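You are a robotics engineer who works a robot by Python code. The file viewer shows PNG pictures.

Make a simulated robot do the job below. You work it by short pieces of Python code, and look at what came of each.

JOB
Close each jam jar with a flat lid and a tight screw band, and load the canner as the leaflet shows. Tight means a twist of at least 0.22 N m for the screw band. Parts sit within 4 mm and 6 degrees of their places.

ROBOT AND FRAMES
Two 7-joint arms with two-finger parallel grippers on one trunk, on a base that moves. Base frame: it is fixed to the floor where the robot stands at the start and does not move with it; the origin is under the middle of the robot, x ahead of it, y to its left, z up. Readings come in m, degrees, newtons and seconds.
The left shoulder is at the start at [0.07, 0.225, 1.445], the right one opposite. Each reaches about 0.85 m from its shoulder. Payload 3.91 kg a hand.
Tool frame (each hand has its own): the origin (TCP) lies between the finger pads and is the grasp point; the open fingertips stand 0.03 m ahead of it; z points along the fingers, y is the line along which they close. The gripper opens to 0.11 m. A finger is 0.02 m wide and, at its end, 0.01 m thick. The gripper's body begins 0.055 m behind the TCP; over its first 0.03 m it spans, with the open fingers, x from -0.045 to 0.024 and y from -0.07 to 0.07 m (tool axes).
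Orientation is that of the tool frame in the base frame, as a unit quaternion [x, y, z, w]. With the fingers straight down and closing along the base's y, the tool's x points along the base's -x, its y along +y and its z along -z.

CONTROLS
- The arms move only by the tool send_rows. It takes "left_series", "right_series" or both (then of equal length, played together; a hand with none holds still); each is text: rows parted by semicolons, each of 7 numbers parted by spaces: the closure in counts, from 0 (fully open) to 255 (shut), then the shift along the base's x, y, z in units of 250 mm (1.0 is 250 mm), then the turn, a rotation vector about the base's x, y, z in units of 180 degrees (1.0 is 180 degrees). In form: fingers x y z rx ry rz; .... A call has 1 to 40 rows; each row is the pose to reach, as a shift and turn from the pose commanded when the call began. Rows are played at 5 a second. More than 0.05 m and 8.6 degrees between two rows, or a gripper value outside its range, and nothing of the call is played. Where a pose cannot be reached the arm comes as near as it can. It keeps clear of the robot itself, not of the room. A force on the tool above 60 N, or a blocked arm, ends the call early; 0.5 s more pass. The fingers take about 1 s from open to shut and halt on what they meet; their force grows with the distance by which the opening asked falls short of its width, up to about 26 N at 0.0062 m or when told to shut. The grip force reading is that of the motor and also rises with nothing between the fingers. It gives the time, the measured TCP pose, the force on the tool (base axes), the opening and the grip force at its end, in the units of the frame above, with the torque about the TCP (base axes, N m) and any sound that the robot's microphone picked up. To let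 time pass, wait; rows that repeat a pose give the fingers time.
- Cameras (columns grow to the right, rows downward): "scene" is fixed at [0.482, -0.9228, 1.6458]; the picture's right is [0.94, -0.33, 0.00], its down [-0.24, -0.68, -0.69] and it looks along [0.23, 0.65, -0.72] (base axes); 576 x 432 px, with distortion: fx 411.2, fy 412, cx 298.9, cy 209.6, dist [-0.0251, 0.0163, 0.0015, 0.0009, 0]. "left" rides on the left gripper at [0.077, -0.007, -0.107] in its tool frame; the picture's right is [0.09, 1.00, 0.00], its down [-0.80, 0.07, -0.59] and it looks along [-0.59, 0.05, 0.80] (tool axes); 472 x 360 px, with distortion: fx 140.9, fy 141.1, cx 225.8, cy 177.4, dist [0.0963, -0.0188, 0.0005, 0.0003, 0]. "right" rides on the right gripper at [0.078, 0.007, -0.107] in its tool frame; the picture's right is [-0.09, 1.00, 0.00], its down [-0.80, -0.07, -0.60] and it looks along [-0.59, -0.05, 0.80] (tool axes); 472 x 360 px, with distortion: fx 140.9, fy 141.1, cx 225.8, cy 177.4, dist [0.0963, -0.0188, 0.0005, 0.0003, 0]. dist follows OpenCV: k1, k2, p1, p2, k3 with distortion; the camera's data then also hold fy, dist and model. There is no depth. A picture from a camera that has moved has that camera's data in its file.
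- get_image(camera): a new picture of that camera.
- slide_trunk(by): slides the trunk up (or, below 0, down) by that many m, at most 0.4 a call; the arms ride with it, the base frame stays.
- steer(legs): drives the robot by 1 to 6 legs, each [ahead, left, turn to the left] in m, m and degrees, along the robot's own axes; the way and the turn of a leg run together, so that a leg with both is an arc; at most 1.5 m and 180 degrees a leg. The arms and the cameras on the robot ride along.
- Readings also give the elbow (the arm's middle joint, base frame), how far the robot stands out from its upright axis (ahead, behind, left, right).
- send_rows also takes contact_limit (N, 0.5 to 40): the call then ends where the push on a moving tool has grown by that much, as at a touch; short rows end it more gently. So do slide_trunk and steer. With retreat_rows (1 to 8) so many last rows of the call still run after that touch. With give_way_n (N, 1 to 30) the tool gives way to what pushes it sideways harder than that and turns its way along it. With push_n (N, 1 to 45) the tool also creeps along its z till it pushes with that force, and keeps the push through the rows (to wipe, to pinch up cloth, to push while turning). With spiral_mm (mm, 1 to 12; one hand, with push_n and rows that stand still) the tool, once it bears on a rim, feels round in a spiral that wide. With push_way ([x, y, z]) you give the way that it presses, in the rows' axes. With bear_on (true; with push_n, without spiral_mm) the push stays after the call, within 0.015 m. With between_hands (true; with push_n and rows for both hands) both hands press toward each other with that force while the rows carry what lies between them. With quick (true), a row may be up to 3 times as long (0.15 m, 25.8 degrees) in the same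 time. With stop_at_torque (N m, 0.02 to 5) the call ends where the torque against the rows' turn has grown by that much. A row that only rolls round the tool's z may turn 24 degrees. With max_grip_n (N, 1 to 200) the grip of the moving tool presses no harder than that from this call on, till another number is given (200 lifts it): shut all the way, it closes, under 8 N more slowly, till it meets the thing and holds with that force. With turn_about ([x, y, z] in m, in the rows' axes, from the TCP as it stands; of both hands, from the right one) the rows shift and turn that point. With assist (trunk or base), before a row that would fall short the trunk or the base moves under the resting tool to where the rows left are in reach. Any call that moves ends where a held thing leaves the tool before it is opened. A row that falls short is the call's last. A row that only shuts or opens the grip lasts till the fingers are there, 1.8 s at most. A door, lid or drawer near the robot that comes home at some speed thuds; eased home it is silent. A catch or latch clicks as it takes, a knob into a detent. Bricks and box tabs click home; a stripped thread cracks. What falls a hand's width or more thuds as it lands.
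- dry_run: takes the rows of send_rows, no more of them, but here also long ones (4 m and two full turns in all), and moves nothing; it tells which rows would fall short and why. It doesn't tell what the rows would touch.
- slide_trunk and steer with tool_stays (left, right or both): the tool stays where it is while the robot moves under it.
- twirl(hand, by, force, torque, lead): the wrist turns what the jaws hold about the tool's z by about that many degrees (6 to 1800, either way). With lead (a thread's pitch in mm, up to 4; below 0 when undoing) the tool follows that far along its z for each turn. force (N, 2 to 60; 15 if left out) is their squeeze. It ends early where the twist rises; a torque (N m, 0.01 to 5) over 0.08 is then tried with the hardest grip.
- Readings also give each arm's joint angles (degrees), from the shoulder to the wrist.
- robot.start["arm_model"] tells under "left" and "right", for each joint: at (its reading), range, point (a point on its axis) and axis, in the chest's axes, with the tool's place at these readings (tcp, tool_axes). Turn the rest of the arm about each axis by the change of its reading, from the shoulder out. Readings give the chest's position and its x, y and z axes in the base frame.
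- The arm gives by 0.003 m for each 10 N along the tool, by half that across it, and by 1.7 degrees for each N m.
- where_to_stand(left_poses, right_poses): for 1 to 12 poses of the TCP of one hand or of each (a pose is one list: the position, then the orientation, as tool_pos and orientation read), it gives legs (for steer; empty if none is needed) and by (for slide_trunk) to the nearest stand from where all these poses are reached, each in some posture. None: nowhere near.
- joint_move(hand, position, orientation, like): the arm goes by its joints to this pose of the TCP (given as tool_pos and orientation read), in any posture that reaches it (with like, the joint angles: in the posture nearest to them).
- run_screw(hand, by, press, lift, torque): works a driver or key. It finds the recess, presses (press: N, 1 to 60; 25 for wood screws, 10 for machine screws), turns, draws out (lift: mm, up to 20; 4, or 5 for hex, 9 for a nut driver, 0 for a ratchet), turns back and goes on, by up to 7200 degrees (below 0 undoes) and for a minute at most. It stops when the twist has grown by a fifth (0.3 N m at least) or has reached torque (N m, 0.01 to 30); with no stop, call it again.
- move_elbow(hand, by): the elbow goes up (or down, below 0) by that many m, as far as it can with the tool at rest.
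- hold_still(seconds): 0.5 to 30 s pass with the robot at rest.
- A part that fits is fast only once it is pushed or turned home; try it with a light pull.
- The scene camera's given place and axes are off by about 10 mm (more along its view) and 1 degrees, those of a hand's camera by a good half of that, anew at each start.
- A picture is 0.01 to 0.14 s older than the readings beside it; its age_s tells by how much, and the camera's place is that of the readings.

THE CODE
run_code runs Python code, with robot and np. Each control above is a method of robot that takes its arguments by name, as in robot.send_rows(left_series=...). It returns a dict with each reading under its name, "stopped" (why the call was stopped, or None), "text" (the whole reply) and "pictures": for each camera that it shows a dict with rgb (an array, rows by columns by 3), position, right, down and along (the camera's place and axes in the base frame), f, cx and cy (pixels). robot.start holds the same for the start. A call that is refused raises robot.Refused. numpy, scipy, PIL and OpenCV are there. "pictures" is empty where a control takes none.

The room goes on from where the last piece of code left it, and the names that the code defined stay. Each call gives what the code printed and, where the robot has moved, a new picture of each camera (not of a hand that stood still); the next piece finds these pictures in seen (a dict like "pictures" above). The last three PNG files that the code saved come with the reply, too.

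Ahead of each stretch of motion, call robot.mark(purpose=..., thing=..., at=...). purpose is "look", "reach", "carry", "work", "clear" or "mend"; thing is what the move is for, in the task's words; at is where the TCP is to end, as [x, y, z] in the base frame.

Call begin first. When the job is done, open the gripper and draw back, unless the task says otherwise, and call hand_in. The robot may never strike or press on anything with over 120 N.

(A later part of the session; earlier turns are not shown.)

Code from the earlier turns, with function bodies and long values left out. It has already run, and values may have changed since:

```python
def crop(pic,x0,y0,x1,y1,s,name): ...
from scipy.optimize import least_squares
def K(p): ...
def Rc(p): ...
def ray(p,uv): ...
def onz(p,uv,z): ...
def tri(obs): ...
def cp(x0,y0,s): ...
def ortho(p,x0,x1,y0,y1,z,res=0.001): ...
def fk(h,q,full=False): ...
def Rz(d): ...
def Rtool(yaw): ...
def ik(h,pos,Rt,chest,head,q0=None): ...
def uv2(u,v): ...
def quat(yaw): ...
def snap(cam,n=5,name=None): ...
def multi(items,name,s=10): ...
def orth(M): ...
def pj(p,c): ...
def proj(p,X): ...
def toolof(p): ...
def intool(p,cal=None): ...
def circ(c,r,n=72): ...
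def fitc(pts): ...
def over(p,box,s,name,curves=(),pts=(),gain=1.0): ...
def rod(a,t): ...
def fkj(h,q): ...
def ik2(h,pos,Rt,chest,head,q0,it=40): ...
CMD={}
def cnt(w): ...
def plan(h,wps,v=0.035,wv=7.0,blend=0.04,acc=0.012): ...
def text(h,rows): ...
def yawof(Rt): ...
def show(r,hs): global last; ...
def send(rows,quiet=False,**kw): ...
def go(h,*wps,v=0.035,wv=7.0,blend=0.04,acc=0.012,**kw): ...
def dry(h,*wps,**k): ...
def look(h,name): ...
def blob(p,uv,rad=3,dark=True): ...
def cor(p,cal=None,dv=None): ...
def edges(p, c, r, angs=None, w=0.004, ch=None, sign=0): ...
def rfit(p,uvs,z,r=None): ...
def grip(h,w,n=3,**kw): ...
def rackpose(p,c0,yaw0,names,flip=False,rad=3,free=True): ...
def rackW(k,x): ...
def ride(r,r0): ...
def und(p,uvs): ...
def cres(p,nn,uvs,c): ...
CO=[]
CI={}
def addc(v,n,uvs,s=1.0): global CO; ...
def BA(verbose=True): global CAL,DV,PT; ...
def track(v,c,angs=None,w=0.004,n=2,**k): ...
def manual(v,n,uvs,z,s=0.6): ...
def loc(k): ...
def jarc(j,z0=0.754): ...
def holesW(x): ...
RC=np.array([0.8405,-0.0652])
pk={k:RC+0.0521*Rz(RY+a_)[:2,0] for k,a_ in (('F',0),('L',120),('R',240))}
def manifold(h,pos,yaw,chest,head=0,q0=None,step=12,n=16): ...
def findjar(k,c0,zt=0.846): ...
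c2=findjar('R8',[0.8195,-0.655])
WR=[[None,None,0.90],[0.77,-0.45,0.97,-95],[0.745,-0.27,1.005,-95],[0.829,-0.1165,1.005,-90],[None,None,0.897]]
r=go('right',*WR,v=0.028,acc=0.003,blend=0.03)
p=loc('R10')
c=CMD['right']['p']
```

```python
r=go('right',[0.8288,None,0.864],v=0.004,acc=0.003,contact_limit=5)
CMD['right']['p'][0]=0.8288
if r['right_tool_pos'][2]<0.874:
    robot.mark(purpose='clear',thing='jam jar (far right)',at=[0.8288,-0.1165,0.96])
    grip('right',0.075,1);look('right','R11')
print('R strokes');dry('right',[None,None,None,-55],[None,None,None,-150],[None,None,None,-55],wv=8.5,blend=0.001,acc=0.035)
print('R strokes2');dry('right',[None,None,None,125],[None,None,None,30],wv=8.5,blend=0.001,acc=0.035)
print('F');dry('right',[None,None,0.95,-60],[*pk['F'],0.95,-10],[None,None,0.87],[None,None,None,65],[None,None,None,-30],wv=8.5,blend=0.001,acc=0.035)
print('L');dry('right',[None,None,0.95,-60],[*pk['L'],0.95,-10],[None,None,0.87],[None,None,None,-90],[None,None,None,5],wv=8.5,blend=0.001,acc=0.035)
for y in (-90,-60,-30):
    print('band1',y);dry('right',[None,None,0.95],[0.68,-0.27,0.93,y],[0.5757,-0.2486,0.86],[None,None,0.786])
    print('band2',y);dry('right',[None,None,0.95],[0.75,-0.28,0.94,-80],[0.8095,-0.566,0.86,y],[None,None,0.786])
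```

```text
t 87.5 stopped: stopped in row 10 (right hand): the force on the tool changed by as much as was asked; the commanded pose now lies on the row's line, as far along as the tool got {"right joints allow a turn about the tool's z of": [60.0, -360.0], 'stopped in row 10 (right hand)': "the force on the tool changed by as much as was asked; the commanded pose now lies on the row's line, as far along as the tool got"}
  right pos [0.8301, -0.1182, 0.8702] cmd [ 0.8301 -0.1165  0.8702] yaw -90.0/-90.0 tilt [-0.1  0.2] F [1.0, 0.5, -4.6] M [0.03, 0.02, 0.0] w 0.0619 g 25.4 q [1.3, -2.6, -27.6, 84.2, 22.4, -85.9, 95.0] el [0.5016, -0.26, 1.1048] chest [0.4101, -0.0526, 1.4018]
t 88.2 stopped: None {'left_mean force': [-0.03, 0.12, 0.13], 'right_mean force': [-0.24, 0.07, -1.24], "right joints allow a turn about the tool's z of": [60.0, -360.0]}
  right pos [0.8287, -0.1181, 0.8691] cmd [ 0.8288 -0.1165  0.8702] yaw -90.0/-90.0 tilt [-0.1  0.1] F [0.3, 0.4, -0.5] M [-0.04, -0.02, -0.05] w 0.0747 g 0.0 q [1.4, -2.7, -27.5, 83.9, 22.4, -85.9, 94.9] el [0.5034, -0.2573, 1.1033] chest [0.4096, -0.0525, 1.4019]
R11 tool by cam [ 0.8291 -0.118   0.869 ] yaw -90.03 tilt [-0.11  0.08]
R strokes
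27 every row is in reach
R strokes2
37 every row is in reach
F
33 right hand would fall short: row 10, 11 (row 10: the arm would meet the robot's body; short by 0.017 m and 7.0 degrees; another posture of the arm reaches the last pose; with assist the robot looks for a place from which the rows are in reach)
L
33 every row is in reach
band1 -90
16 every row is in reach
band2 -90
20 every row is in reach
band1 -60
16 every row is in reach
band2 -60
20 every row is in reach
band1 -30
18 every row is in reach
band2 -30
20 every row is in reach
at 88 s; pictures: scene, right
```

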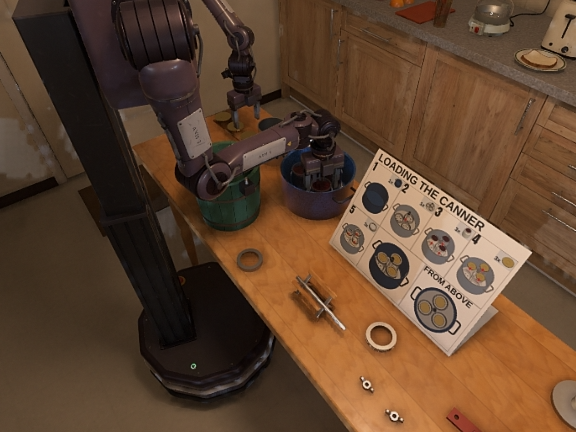

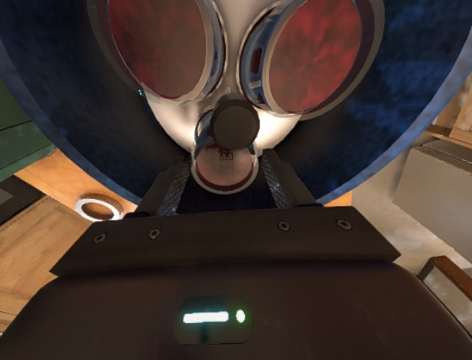

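```python
robot.mark(purpose='reach',thing='screw band (far right)',at=[0.809,-0.565,0.787])
r=go('right',[None,None,0.945],[0.75,-0.28,0.935,-80,0.084],[0.809,-0.565,0.885,-55],[None,None,0.855],blend=0.025)
look('right','R12');look('left','L16');snap('scene',name='S8')
p=loc('L16')
for z in (0.776,0.780):
  for n in ('lid1','lid2'): e,c=track(p,[*CI[n][:2],z,0.0315],angs=np.arange(0,360,10),ch=[-0.6,1,0],sign=-1,w=0.005)
for v in ('L16','L13','L12'):
  for n in ('lid1','lid2'):
    e,c=track(v,CI[n],angs=np.arange(0,360,15),ch=[-0.6,1,0],sign=-1,w=0.005);addc(v,n,e,1.0)
for v in ('R8','R12'):
    e,c=track(v,CI['b2i'],angs=np.arange(0,360,15),ch=[0,0,1],sign=1);addc(v,'b2i',e,0.8)
e,c=track('R5',CI['b1i'],angs=np.arange(0,360,15),ch=[0,0,1],sign=1);addc('R5','b1i',e,0.8)
e,c=track('R5',CI['b2i'],angs=np.arange(0,360,15),ch=[0,0,1],sign=1);addc('R5','b2i',e,0.8)
CO=[o for o in CO if not o[1].startswith('jam')]
BA(False)
over(loc('R12'),(175,80,285,180),10,'a.png',curves=[circ(CI['b2i'][:3],0.0255),circ(CI['b2i'][:3],0.035),circ([*CI['b2i'][:2],0.754],0.035)])
over(cor('S8'),(275,135,365,215),13,'c.png',curves=[circ([*pk[k],0.855],0.031) for k in pk],gain=1.5)
over(cor('S0'),(208,105,264,150),20,'b.png',curves=[circ(CI[n][:3],0.0315) for n in ('lid1','lid2','lid3')]+[circ(CI['lid2'][:3]-[0,0,0.005],0.0315)],gain=1.5)
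```

```text
t 93.0 stopped: None {"right joints allow a turn about the tool's z of": [300.0, -300.0]}
  right pos [0.8094, -0.5669, 0.855] cmd [ 0.809 -0.565  0.855] yaw -54.7/-55.0 tilt [-0.   0.2] F [-0.5, 0.4, -1.1] M [-0.01, -0.01, 0.03] w 0.0849 g 0.1 q [9.3, 8.2, 40.3, 70.2, -2.2, -82.6, 15.8] el [0.5399, -0.334, 1.1125] chest [0.41, -0.0539, 1.4016]
R12 tool by cam [ 0.8093 -0.5669  0.8546] yaw -54.79 tilt [-0.13  0.21]
L16 tool by cam [0.7081 0.2904 0.8675] yaw -67.63 tilt [-0.2  -0.17]
track  [0.7124 0.2827 0.776  0.0322] 0.00014 36
track  [0.6801 0.3631 0.776  0.032 ] 0.0001 36
track  [0.7116 0.2842 0.78   0.0315] 0.00014 36
track  [0.68   0.363  0.78   0.0313] 0.0001 36
track L16 [0.7096 0.2866 0.7798 0.0317] 0.00011 24
track L16 [0.6778 0.3659 0.7798 0.0314] 0.0001 24
track L13 [0.7087 0.2871 0.7798 0.0313] 0.00017 24
track L13 [0.6773 0.3658 0.7798 0.0312] 0.00015 24
track L12 [0.7094 0.2887 0.7798 0.0315] 0.00014 24
track L12 [0.678  0.3675 0.7798 0.0313] 0.00011 24
track R8 [ 0.8085 -0.565   0.7702  0.0258] 0.00014 24
track R12 [ 0.8102 -0.5654  0.7702  0.0257] 8e-05 24
track R5 [ 0.5748 -0.2474  0.7718  0.0256] 0.00012 24
track R5 [ 0.8073 -0.567   0.7702  0.0256] 0.0003 24
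scene [0.33 0.04 0.06] [  1.2  -0.2 -18. ] sd [0.17 0.17 0.12] [3.6 3.5 2.4]
left [ 0.3   0.03 -0.13] [-0.8 -2.   2.3] sd [0.16 0.14 0.11] [0.5 0.5 0.6]
right [-0.07  0.3   0.03] [ 1.1 -1.7 12.6] sd [0.16 0.15 0.11] [0.5 0.5 0.6]
rms 0.28412764753878456 {'L0': [-0.2, -0.7, -0.1], 'L1': [0.1, 0.7, 0.2], 'L10': [0.0, 0.0, 0.0], 'L11': [-0.2, 0.6, -0.2], 'L12': [-0.2, -0.9, 0.4], 'L13': [0.2, 0.6, 0.5], 'L16': [-0.1, -0.2, -0.5], 'L3': [0.3, -0.1, 0.3], 'L7': [-0.0, 0.4, 0.3], 'L8': [-0.2, -0.5, -0.0], 'L9': [0.0, -1.3, -1.2], 'R0': [0.3, 0.2, 0.1], 'R1': [-0.3, 1.2, 0.8], 'R12': [-0.7, -0.2, 0.1], 'R3': [-0.4, 0.7, -0.2], 'R5': [0.4, -0.2, 0.1], 'R8': [0.6, -0.1, -0.3]}
b1i [ 0.5758 -0.248   0.7719  0.0256] [0.7 0.7 1.3 0.2] [('S0', 0.1), ('R0', 0.2), ('R3', 0.1), ('R5', 0.08)]
b2i [ 0.8092 -0.5653  0.7713  0.0256] [0.8 0.8 1.5 0.2] [('R1', 0.18), ('S0', 0.06), ('R8', 0.13), ('R12', 0.05), ('R5', 0.11)]
b3i [0.807  0.3053 0.7692 0.0254] [1.2 0.9 1.4 0.2] [('L7', 0.11), ('L3', 0.15), ('L0', 0.2)]
lid1 [0.7093 0.2865 0.779  0.0316] [0.7 0.8 1.2 0.2] [('L0', 0.11), ('L3', 0.1), ('L11', 0.12), ('S0', 0.25), ('L16', 0.07), ('L13', 0.16), ('L12', 0.12)]
lid2 [0.6775 0.3658 0.7788 0.0315] [0.7 0.6 1.2 0.2] [('L0', 0.11), ('L3', 0.1), ('L11', 0.15), ('S0', 0.17), ('L16', 0.09), ('L13', 0.12), ('L12', 0.13)]
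lid3 [0.646  0.4451 0.778  0.031 ] [0.8 0.8 1.5 0.3] [('L0', 0.12), ('L3', 0.2), ('L11', 0.25), ('S0', 0.43)]
pot [ 0.8404 -0.0654  0.8748  0.1117] [0.6 0.6 0.9 0.3] [('R1', 0.15), ('L7', 0.17), ('S0', 0.14), ('L8', 0.1), ('L9', 0.26)]
at 93 s; pictures: scene, right, a.png, c.png, b.png
```

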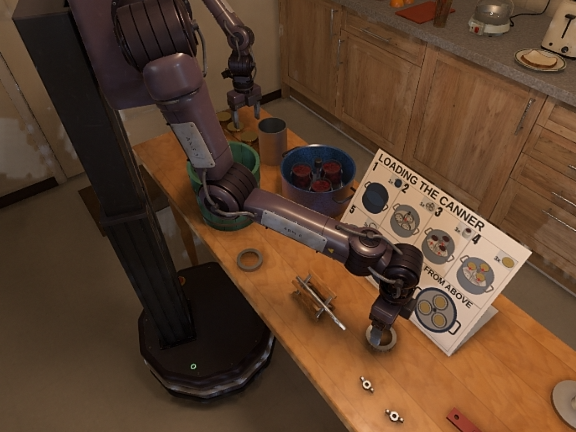

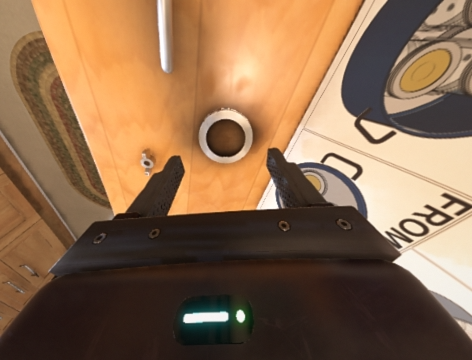

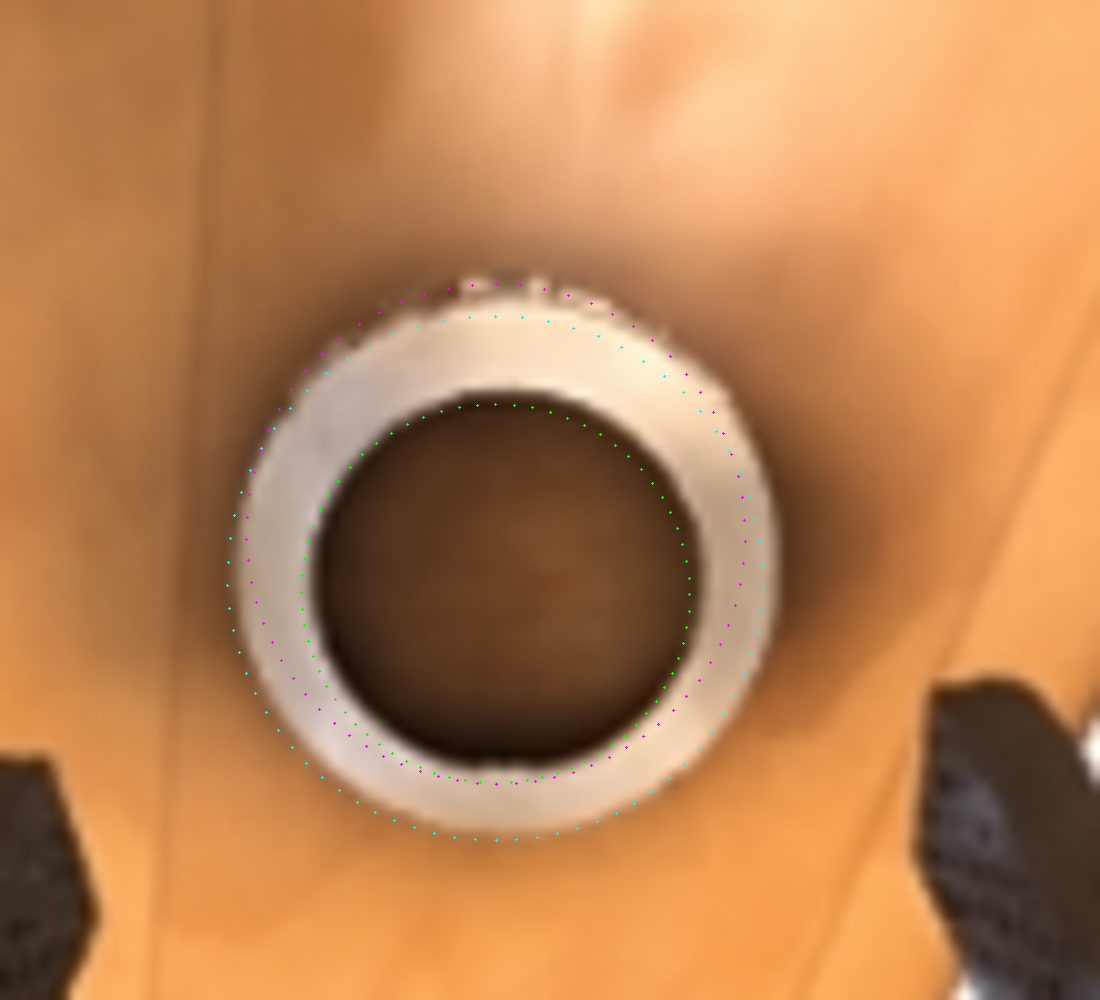

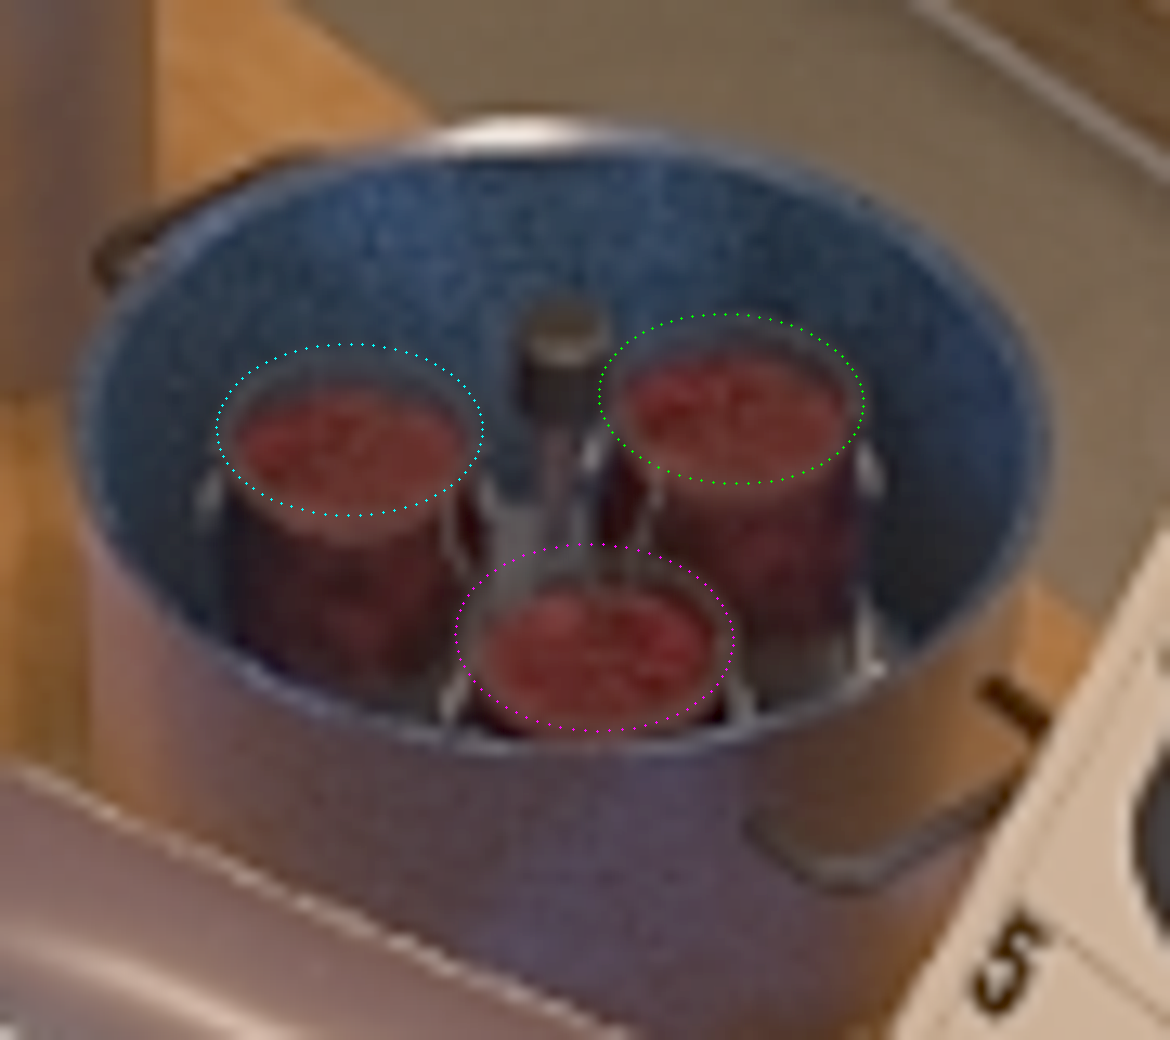

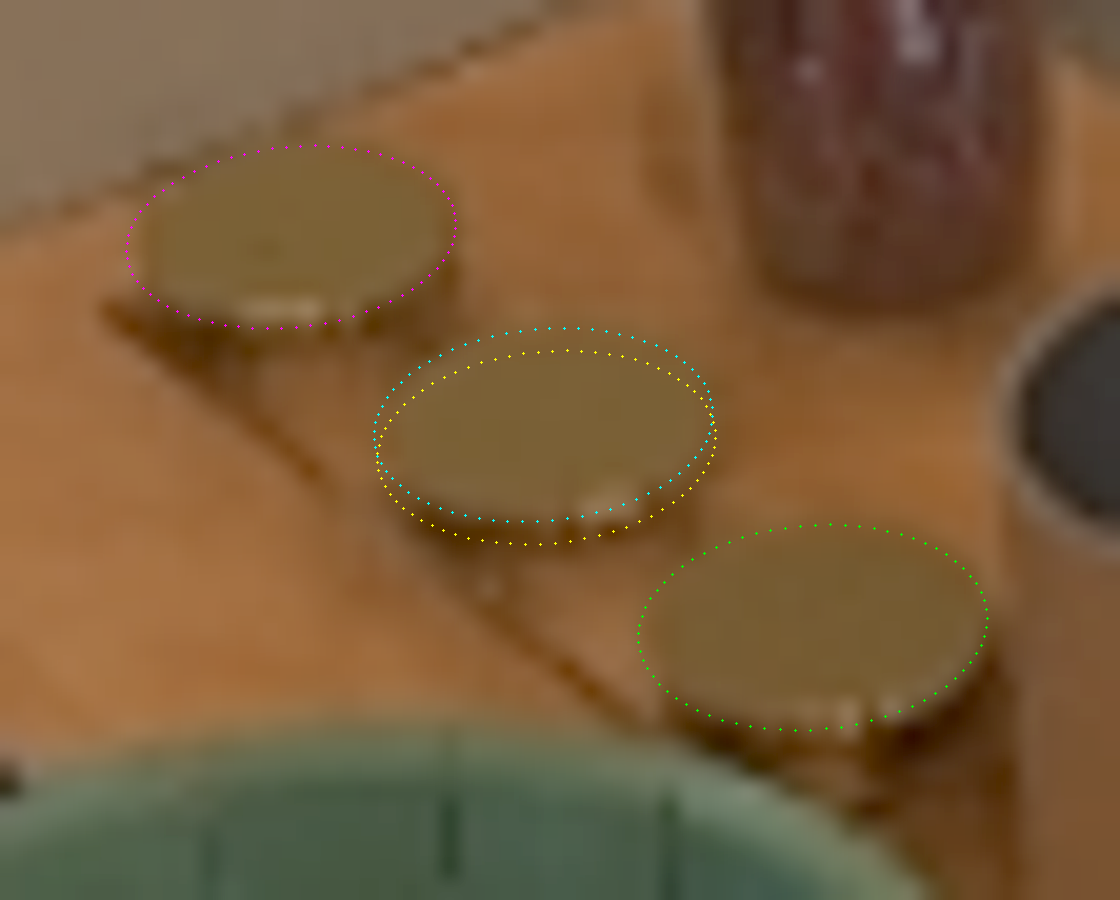

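```python
def findlid(k,c0,z=0.779,r=0.0315,angs=np.arange(0,360,10)):
    p=loc(k);e,c=track(p,[c0[0],c0[1],z,r],angs=angs,ch=[-0.6,1,0],sign=-1,w=0.005);return c
c=findlid('L16',[0.7116,0.284])
robot.mark(purpose='reach',thing='flat lid (first)',at=[0.7093,0.2865,0.8055])
r=go('left',[c[0],c[1],0.835],[None,None,0.8035,None,0.074],v=0.018,acc=0.007,blend=0.015)
look('left','L17');p=loc('L17')
c=findlid('L17',c,angs=-68+np.r_[np.arange(-60,61,8),np.arange(120,241,8)]);c2_=findlid('L17',[0.68,0.363],angs=-68+np.arange(-120,121,8))
print(np.linalg.norm(c[:2]-c2_[:2]))
over(p,(150,80,300,215),8,'a.png',curves=[circ(c[:3],c[3])])
snap('scene',name='S9');over(cor('S9'),(222,100,278,150),20,'b.png',gain=1.5)
```

```text
track  [0.7117 0.2839 0.779  0.0317] 0.00016 36
t 95.1 stopped: None {"left joints allow a turn about the tool's z of": [230.0, -130.0]}
  left pos [0.7092, 0.2843, 0.8061] cmd [0.7117 0.2839 0.8035] yaw -67.6/-68.0 tilt [-0.2 -0.1] F [0.4, 0.2, -0.2] M [-0.02, 0.03, 0.0] w 0.0757 g 0.1 q [58.7, 60.0, -121.8, 92.7, -30.8, -17.2, 50.3] el [0.6133, 0.4193, 1.3053] chest [0.4101, -0.054, 1.4016]
L17 tool by cam [0.7106 0.2839 0.8048] yaw -67.66 tilt [-0.17 -0.17]
track  [0.7116 0.2851 0.779  0.0318] 0.00017 32
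track  [0.6797 0.3645 0.779  0.0317] 3e-05 31
0.085631136502623
at 95 s; pictures: scene, left, a.png, b.png
```

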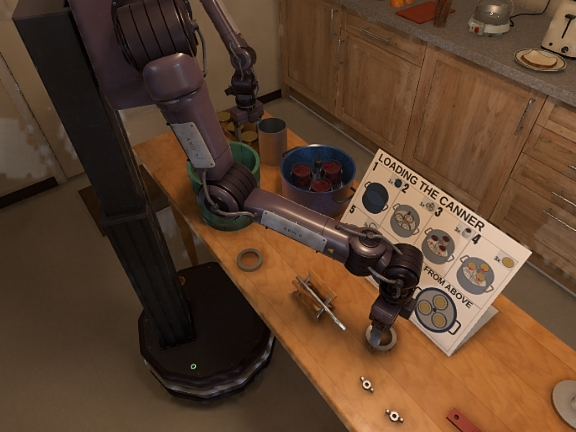

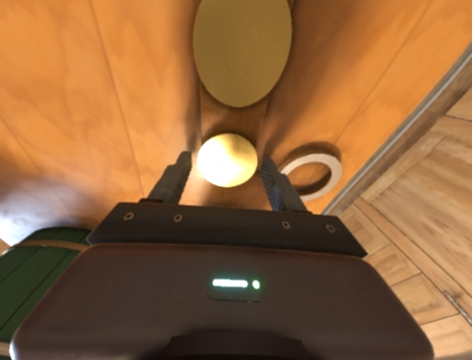

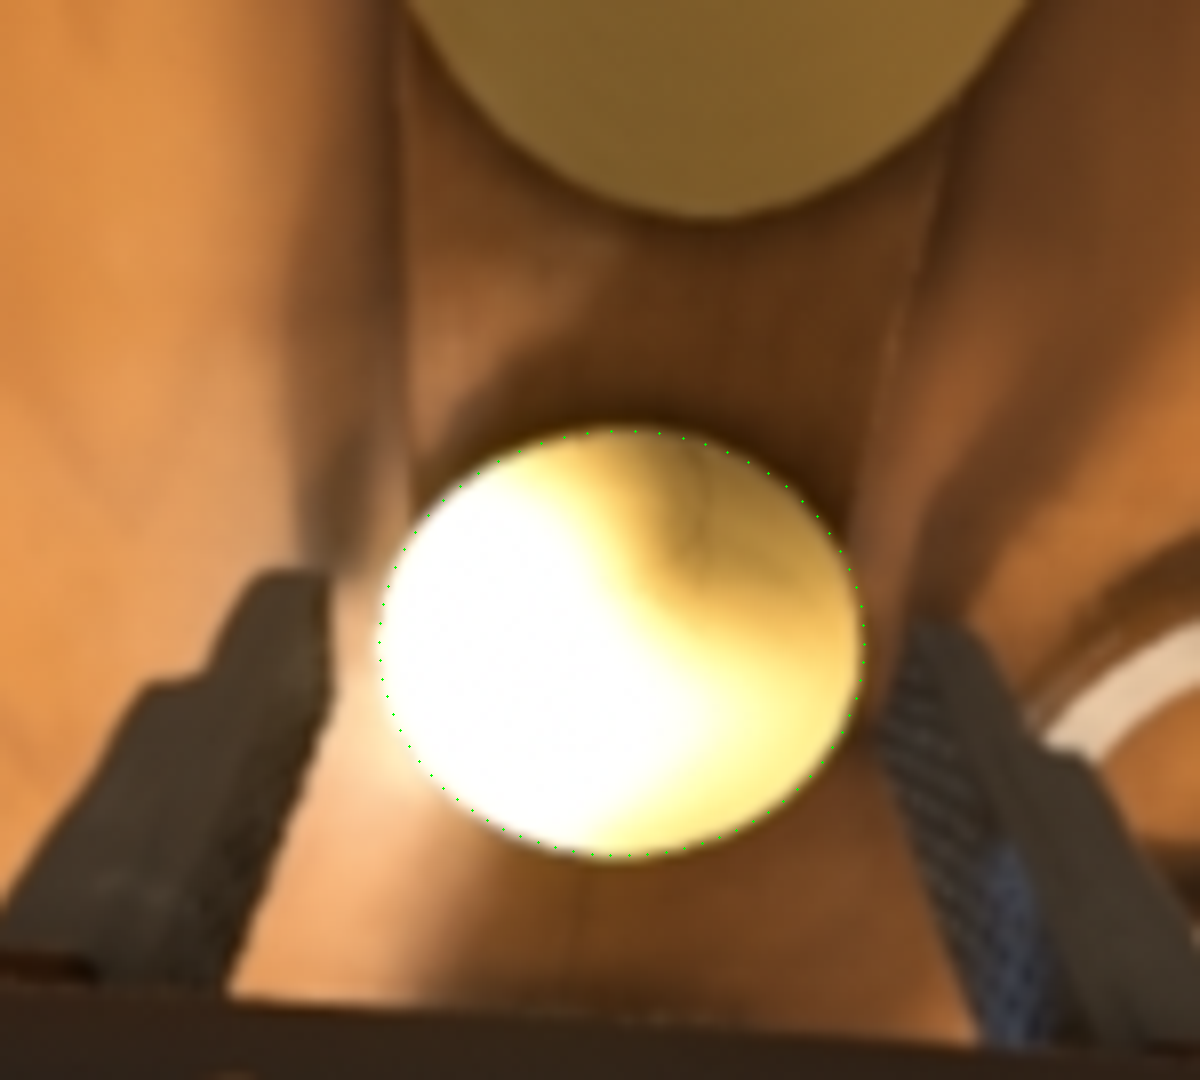

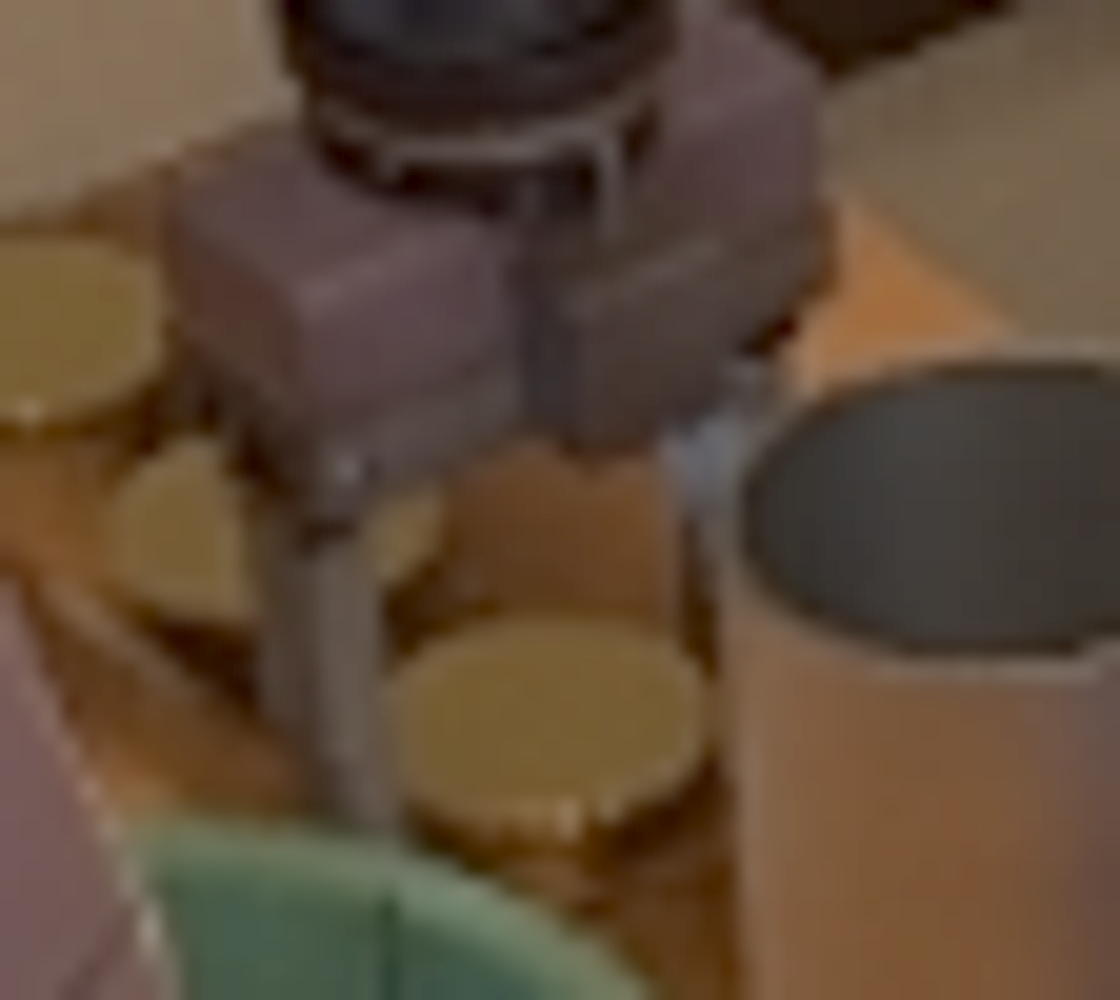

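```python
c0=CMD['left'];r=send({'left':np.array([np.r_[c0['p']+[-0.0003,0.0014,0],c0['yaw'],0.0]]*5)})
look('left','L18')
def lidin(k,r=0.0315):
    p=intool(k);c=np.array([0,0,0.025,r])
    for i in range(2):
        e=edges(p,c[:3],r,np.r_[np.arange(-64,65,8),np.arange(116,245,8)],0.004,ch=[-0.3,1,-0.2],sign=-1);nn=und(p,e)
        s=least_squares(lambda x:cres(p,nn,e,np.r_[x,r]),c[:3],x_scale=0.001,loss='cauchy',f_scale=0.3);c[:3]=s.x
    print('lid in tool',c,np.median(np.abs(s.fun)),'at z .025:',rfit(p,e,0.025));return c
c=lidin('L18');over(intool('L18'),(150,80,300,215),8,'a.png',curves=[circ(c[:3],c[3])])
WL=[[None,None,0.96],[0.80,0.0,0.96,-85],[pk['R'][0]+0.001,pk['R'][1],0.955,-90],[None,None,0.915]]
dry('left',*WL,v=0.03,acc=0.005,blend=0.025);
```

```text
t 96.4 stopped: None {'left_mean force': [-0.19, -0.29, 0.06], 'right_mean force': [0.07, -0.07, -0.06], "left joints allow a turn about the tool's z of": [230.0, -130.0]}
  left pos [0.7095, 0.2838, 0.8055] cmd [0.7114 0.2853 0.8035] yaw -67.6/-68.0 tilt [-0.5 -0.1] F [0.4, -0.4, -0.9] M [0.03, -0.03, -0.03] w 0.0616 g 25.1 q [58.7, 60.0, -121.7, 92.6, -31.1, -17.0, 50.3] el [0.6124, 0.4183, 1.3097] chest [0.4102, -0.054, 1.4016]
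L18 tool by cam [0.7098 0.2861 0.8047] yaw -67.63 tilt [-0.43 -0.11]
lid in tool [0.0011 0.0002 0.0241 0.0315] 0.053522336004184955 at z .025: (array([0.0006, 0.0002, 0.025 ]), 0.0317, 6e-05, 33)
26 every row is in reach
at 96 s; pictures: scene, left, a.png
```

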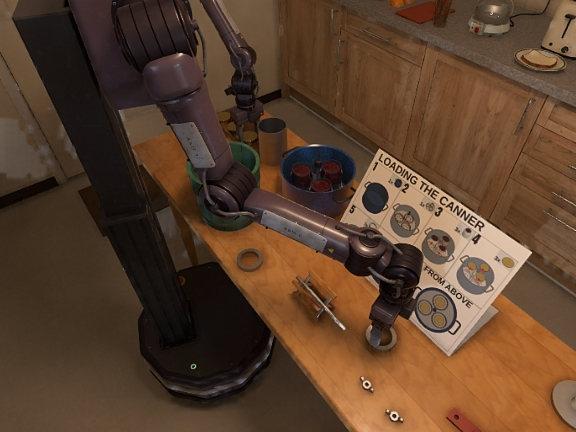

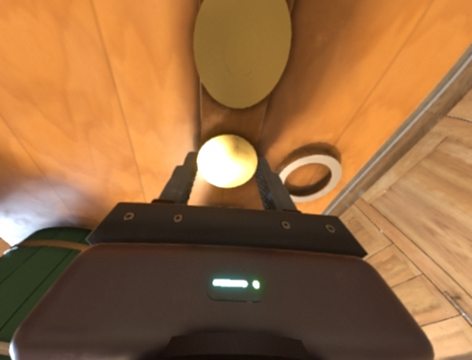

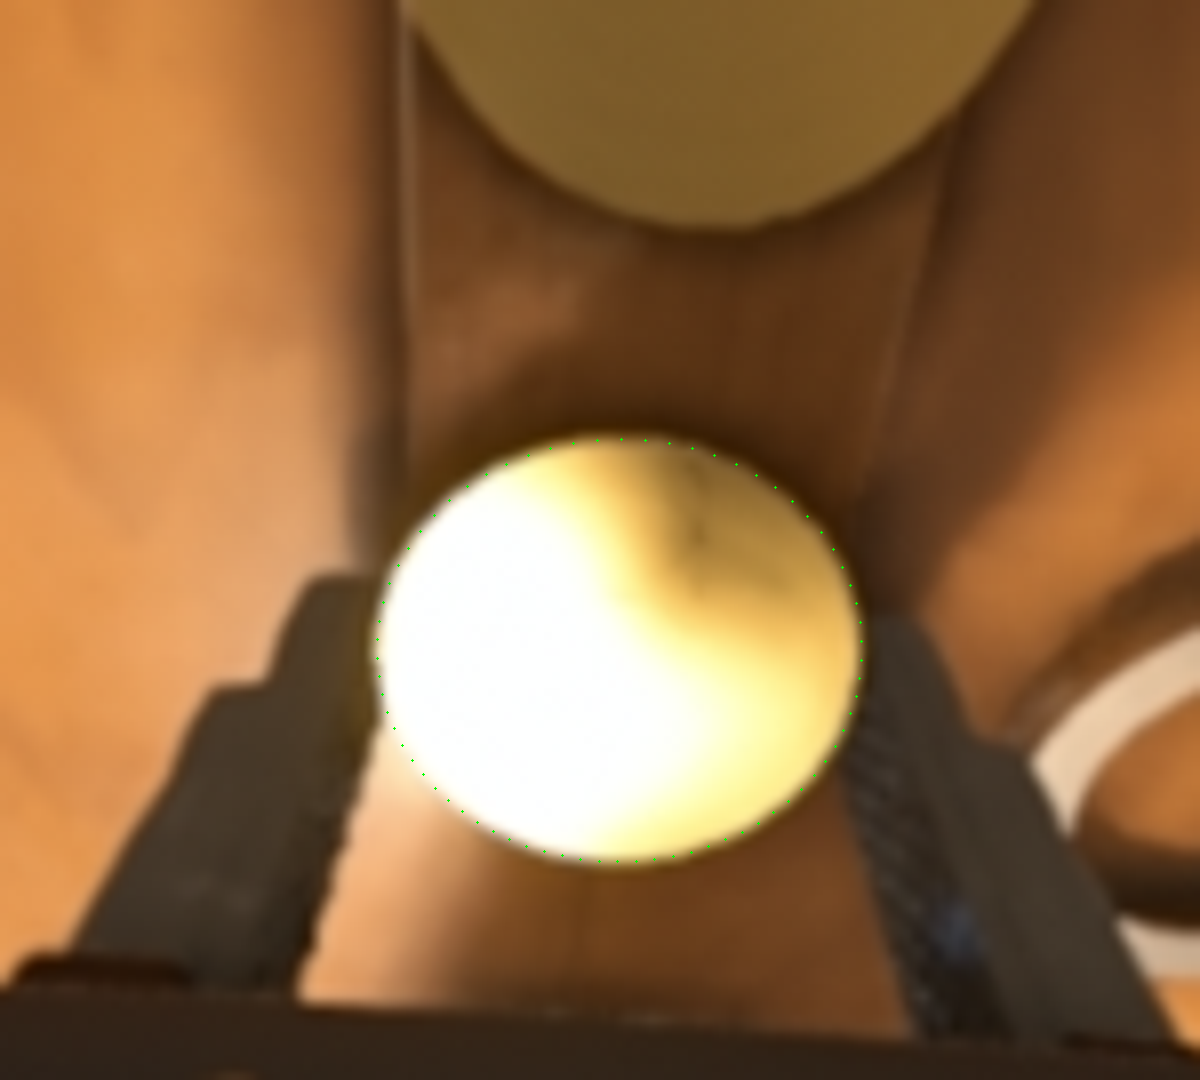

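```python
lid_t=c.copy()
WL=[[None,None,0.965],[pk['R'][0]+0.001,pk['R'][1]-0.001,0.965,-72],[None,None,0.912]]
d=dry('left',*WL,v=0.03,acc=0.005,blend=0.025)
assert 'every row is in reach' in d['text']
robot.mark(purpose='carry',thing='flat lid (first)',at=[*pk['R'],0.882])
r=go('left',*WL,v=0.03,acc=0.005,blend=0.025)
look('left','L19');p=loc('L19');lidin('L19')
def rims(P_,z=0.855): return [np.vstack([circ([*P_[k],z],0.031),circ([*P_[k],z],0.0275)]) for k in P_]
over(p,(110,0,360,215),5.5,'a.png',curves=rims(pk)+[circ([*RC,0.902],0.01,20)],gain=1.3)
over(loc('R11'),(100,0,360,215),5.3,'b.png',curves=rims(pk)+[circ([*RC,0.902],0.01,20)],gain=1.5)
snap('scene',name='S10');over(cor('S10'),(295,150,350,200),20,'c.png',gain=1.5)
```

```text
26 every row is in reach
t 102.7 stopped: None {"left joints allow a turn about the tool's z of": [290.0, -130.0]}
  left pos [0.8278, -0.1171, 0.912] cmd [ 0.8306 -0.1171  0.912 ] yaw -71.4/-72.0 tilt [ 0.1 -0.1] F [-0.2, 0.0, -0.1] M [-0.01, 0.02, -0.02] w 0.0616 g 25.5 q [70.0, -2.0, -108.1, 67.5, -66.2, -12.3, 88.9] el [0.7588, 0.1397, 1.2942] chest [0.4119, -0.0593, 1.4023]
L19 tool by cam [ 0.8314 -0.1161  0.9148] yaw -71.51 tilt [ 0.07 -0.2 ]
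lid in tool [0.0012 0.0001 0.0237 0.0315] 0.13005873003128432 at z .025: (array([0.0004, 0.0002, 0.025 ]), 0.0318, 0.00018, 34)
at 103 s; pictures: scene, left, a.png, b.png, c.png
```

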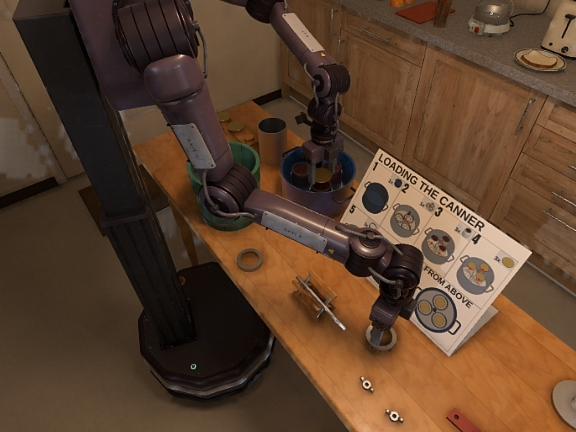

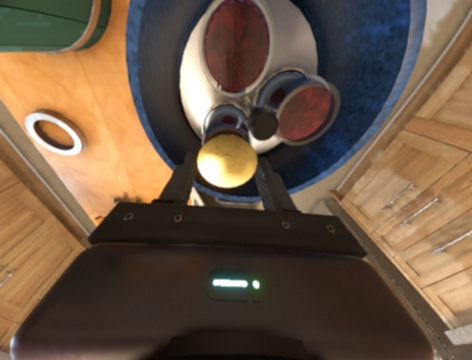

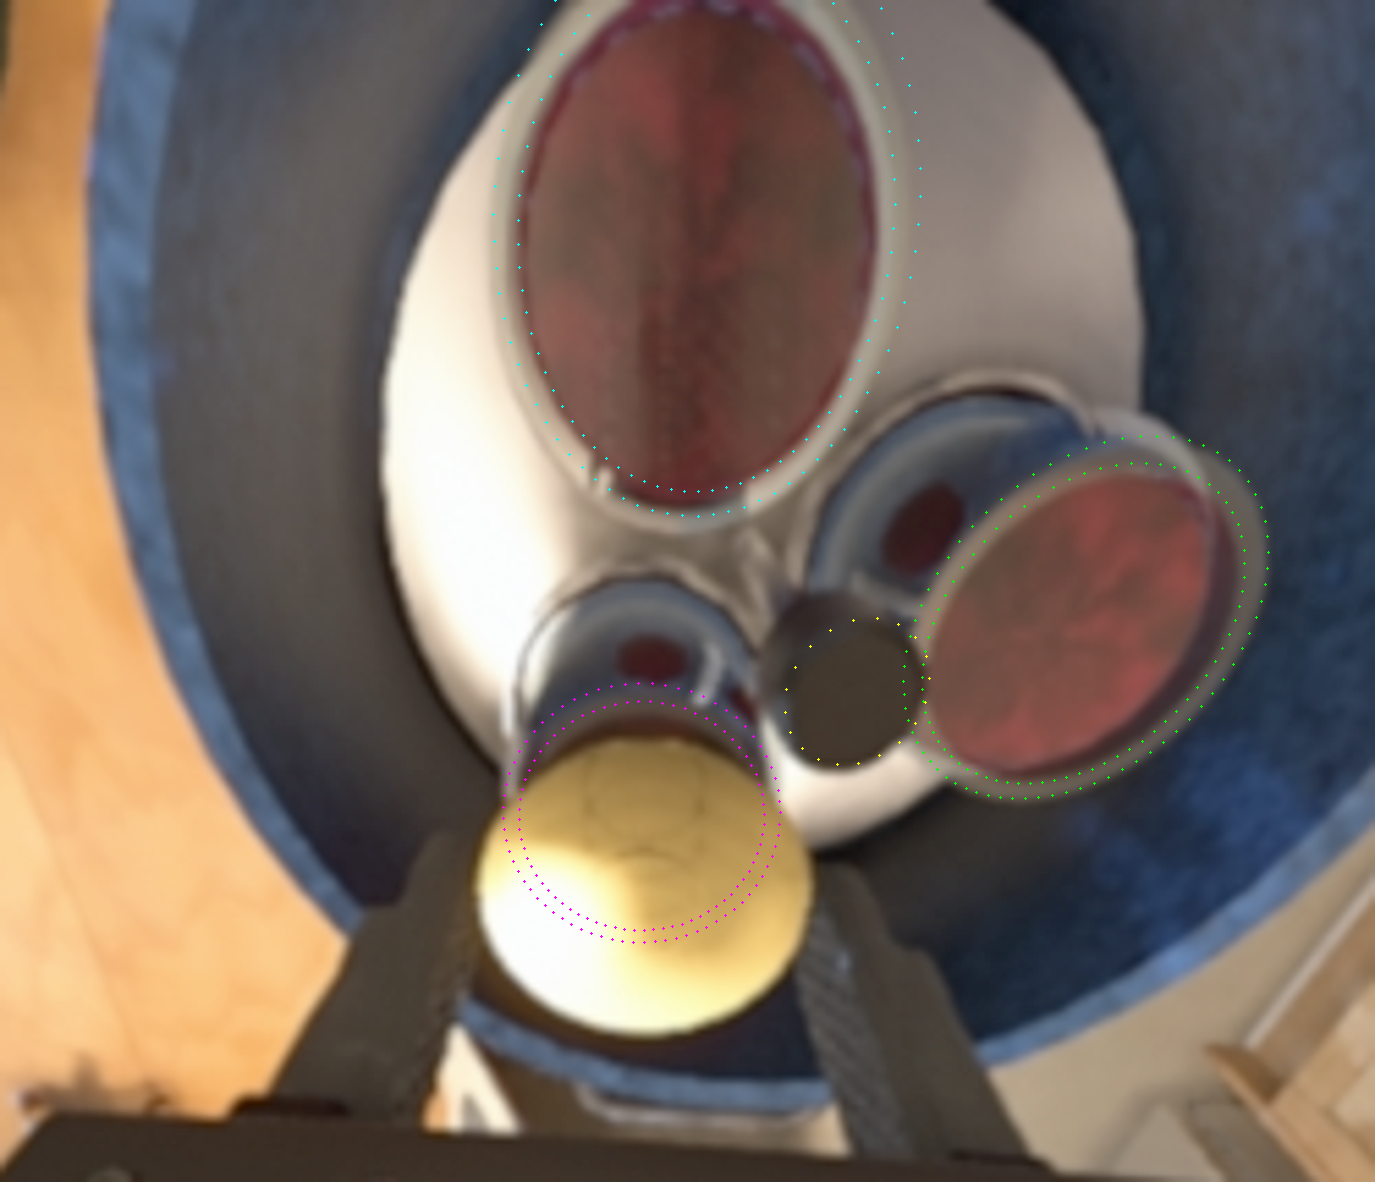

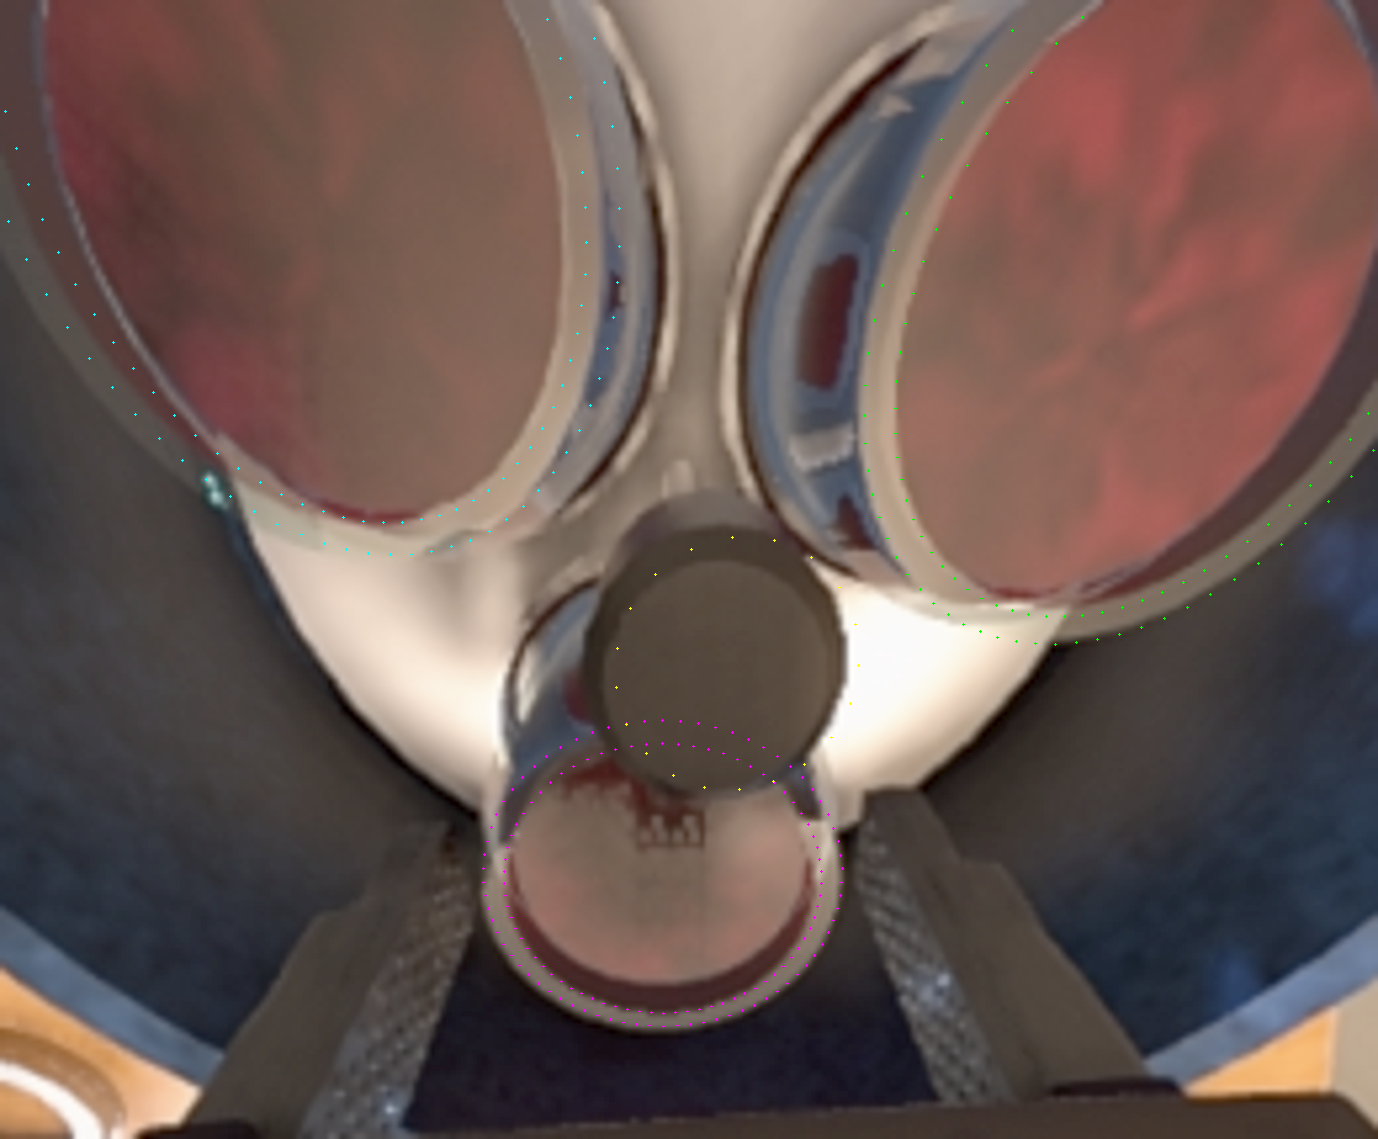

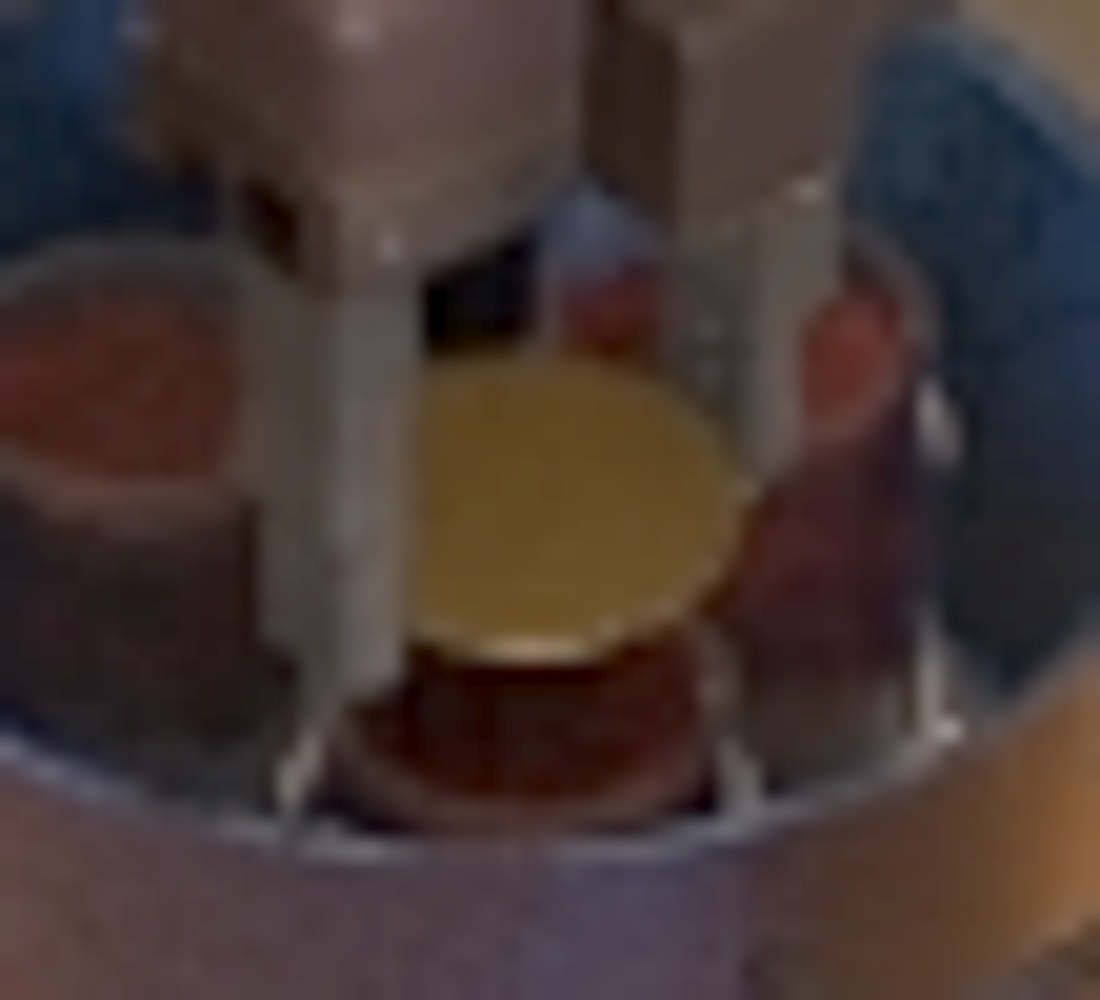

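```python
def rimfit(p,c0,angs,z=0.855,r=0.031,w=0.0022,sign=-1,free=False):
    c=np.r_[c0[:2],z]
    for i in range(3):
        e=edges(p,c,r,angs,w if i==0 else 0.0016,ch=[1,1,0.3],sign=sign);e=e[(e[:,1]>1)]
        c,_,er,n=rfit(p,e,z,r)
    print('rim',c,er,n,'free r',rfit(p,e,z)[:2]);return c[:2],e
p=loc('R11')
jR,e1=rimfit(p,pk['R'],np.arange(-170,-10,6))
jF,e2=rimfit(p,pk['F'],np.r_[np.arange(-85,-10,6),np.arange(150,225,6)])
jL,e3=rimfit(p,pk['L']-[0.0015,0],np.r_[np.arange(200,245,5),np.arange(-45,20,6)])
p=loc('R10')
kF,e2=rimfit(p,jF,np.r_[np.arange(-85,60,6),np.arange(150,225,6)])
kL,e3=rimfit(p,jL,np.r_[np.arange(170,245,5),np.arange(-45,20,6)])
p=loc('L19')
mF,e2=rimfit(p,jF,np.r_[np.arange(-110,90,6),np.arange(120,180,6)])
mL,e3=rimfit(p,jL-[0,0.0015],np.r_[np.arange(190,250,6)],sign=1)
mR,e1=rimfit(p,jR-[0,0.001],np.arange(50,170,6))
e=edges(p,[*mL,0.855],0.0275,np.arange(170,400,8),0.002,ch=[0,1,1],sign=1);print('L inner',rfit(p,e,0.855))
print(jR-jF,jR-jL,jF-jL,kF-kL,mF-mL,'R via F',mF+jR-jF,'R via L',mL+jR-jL,'R direct',mR)
over(p,(180,90,360,200),7.5,'a.png',curves=rims({'F':mF,'L':mL,'R':mF+jR-jF}),gain=1.5)
```

```text
rim [ 0.829  -0.1172  0.855 ] 8e-05 27 free r (array([ 0.8291, -0.1169,  0.855 ]), 0.0312)
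rim [ 0.8895 -0.0487  0.855 ] 7e-05 26 free r (array([ 0.8895, -0.0487,  0.855 ]), 0.031)
rim [ 0.7999 -0.0311  0.855 ] 8e-05 19 free r (array([ 0.7998, -0.0308,  0.855 ]), 0.0312)
rim [ 0.8892 -0.0481  0.855 ] 0.00016 35 free r (array([ 0.8891, -0.048 ,  0.855 ]), 0.0312)
rim [ 0.8009 -0.0309  0.855 ] 0.00015 25 free r (array([ 0.8009, -0.0307,  0.855 ]), 0.0311)
rim [ 0.8905 -0.0497  0.855 ] 0.00012 42 free r (array([ 0.8906, -0.0497,  0.855 ]), 0.0309)
rim [ 0.802  -0.0338  0.855 ] 9e-05 10 free r (array([ 0.801 , -0.0346,  0.855 ]), 0.0298)
rim [ 0.8287 -0.1192  0.855 ] 0.00028 16 free r (array([ 0.8287, -0.1188,  0.855 ]), 0.0307)
L inner (array([ 0.8011, -0.0338,  0.855 ]), 0.0274, 0.00023, 24)
[-0.0604 -0.0685] [ 0.0292 -0.0861] [ 0.0896 -0.0176] [ 0.0883 -0.0172] [ 0.0885 -0.0158] R via F [ 0.8301 -0.1182] R via L [ 0.8312 -0.12  ] R direct [ 0.8287 -0.1192]
at 103 s; pictures: a.png
```

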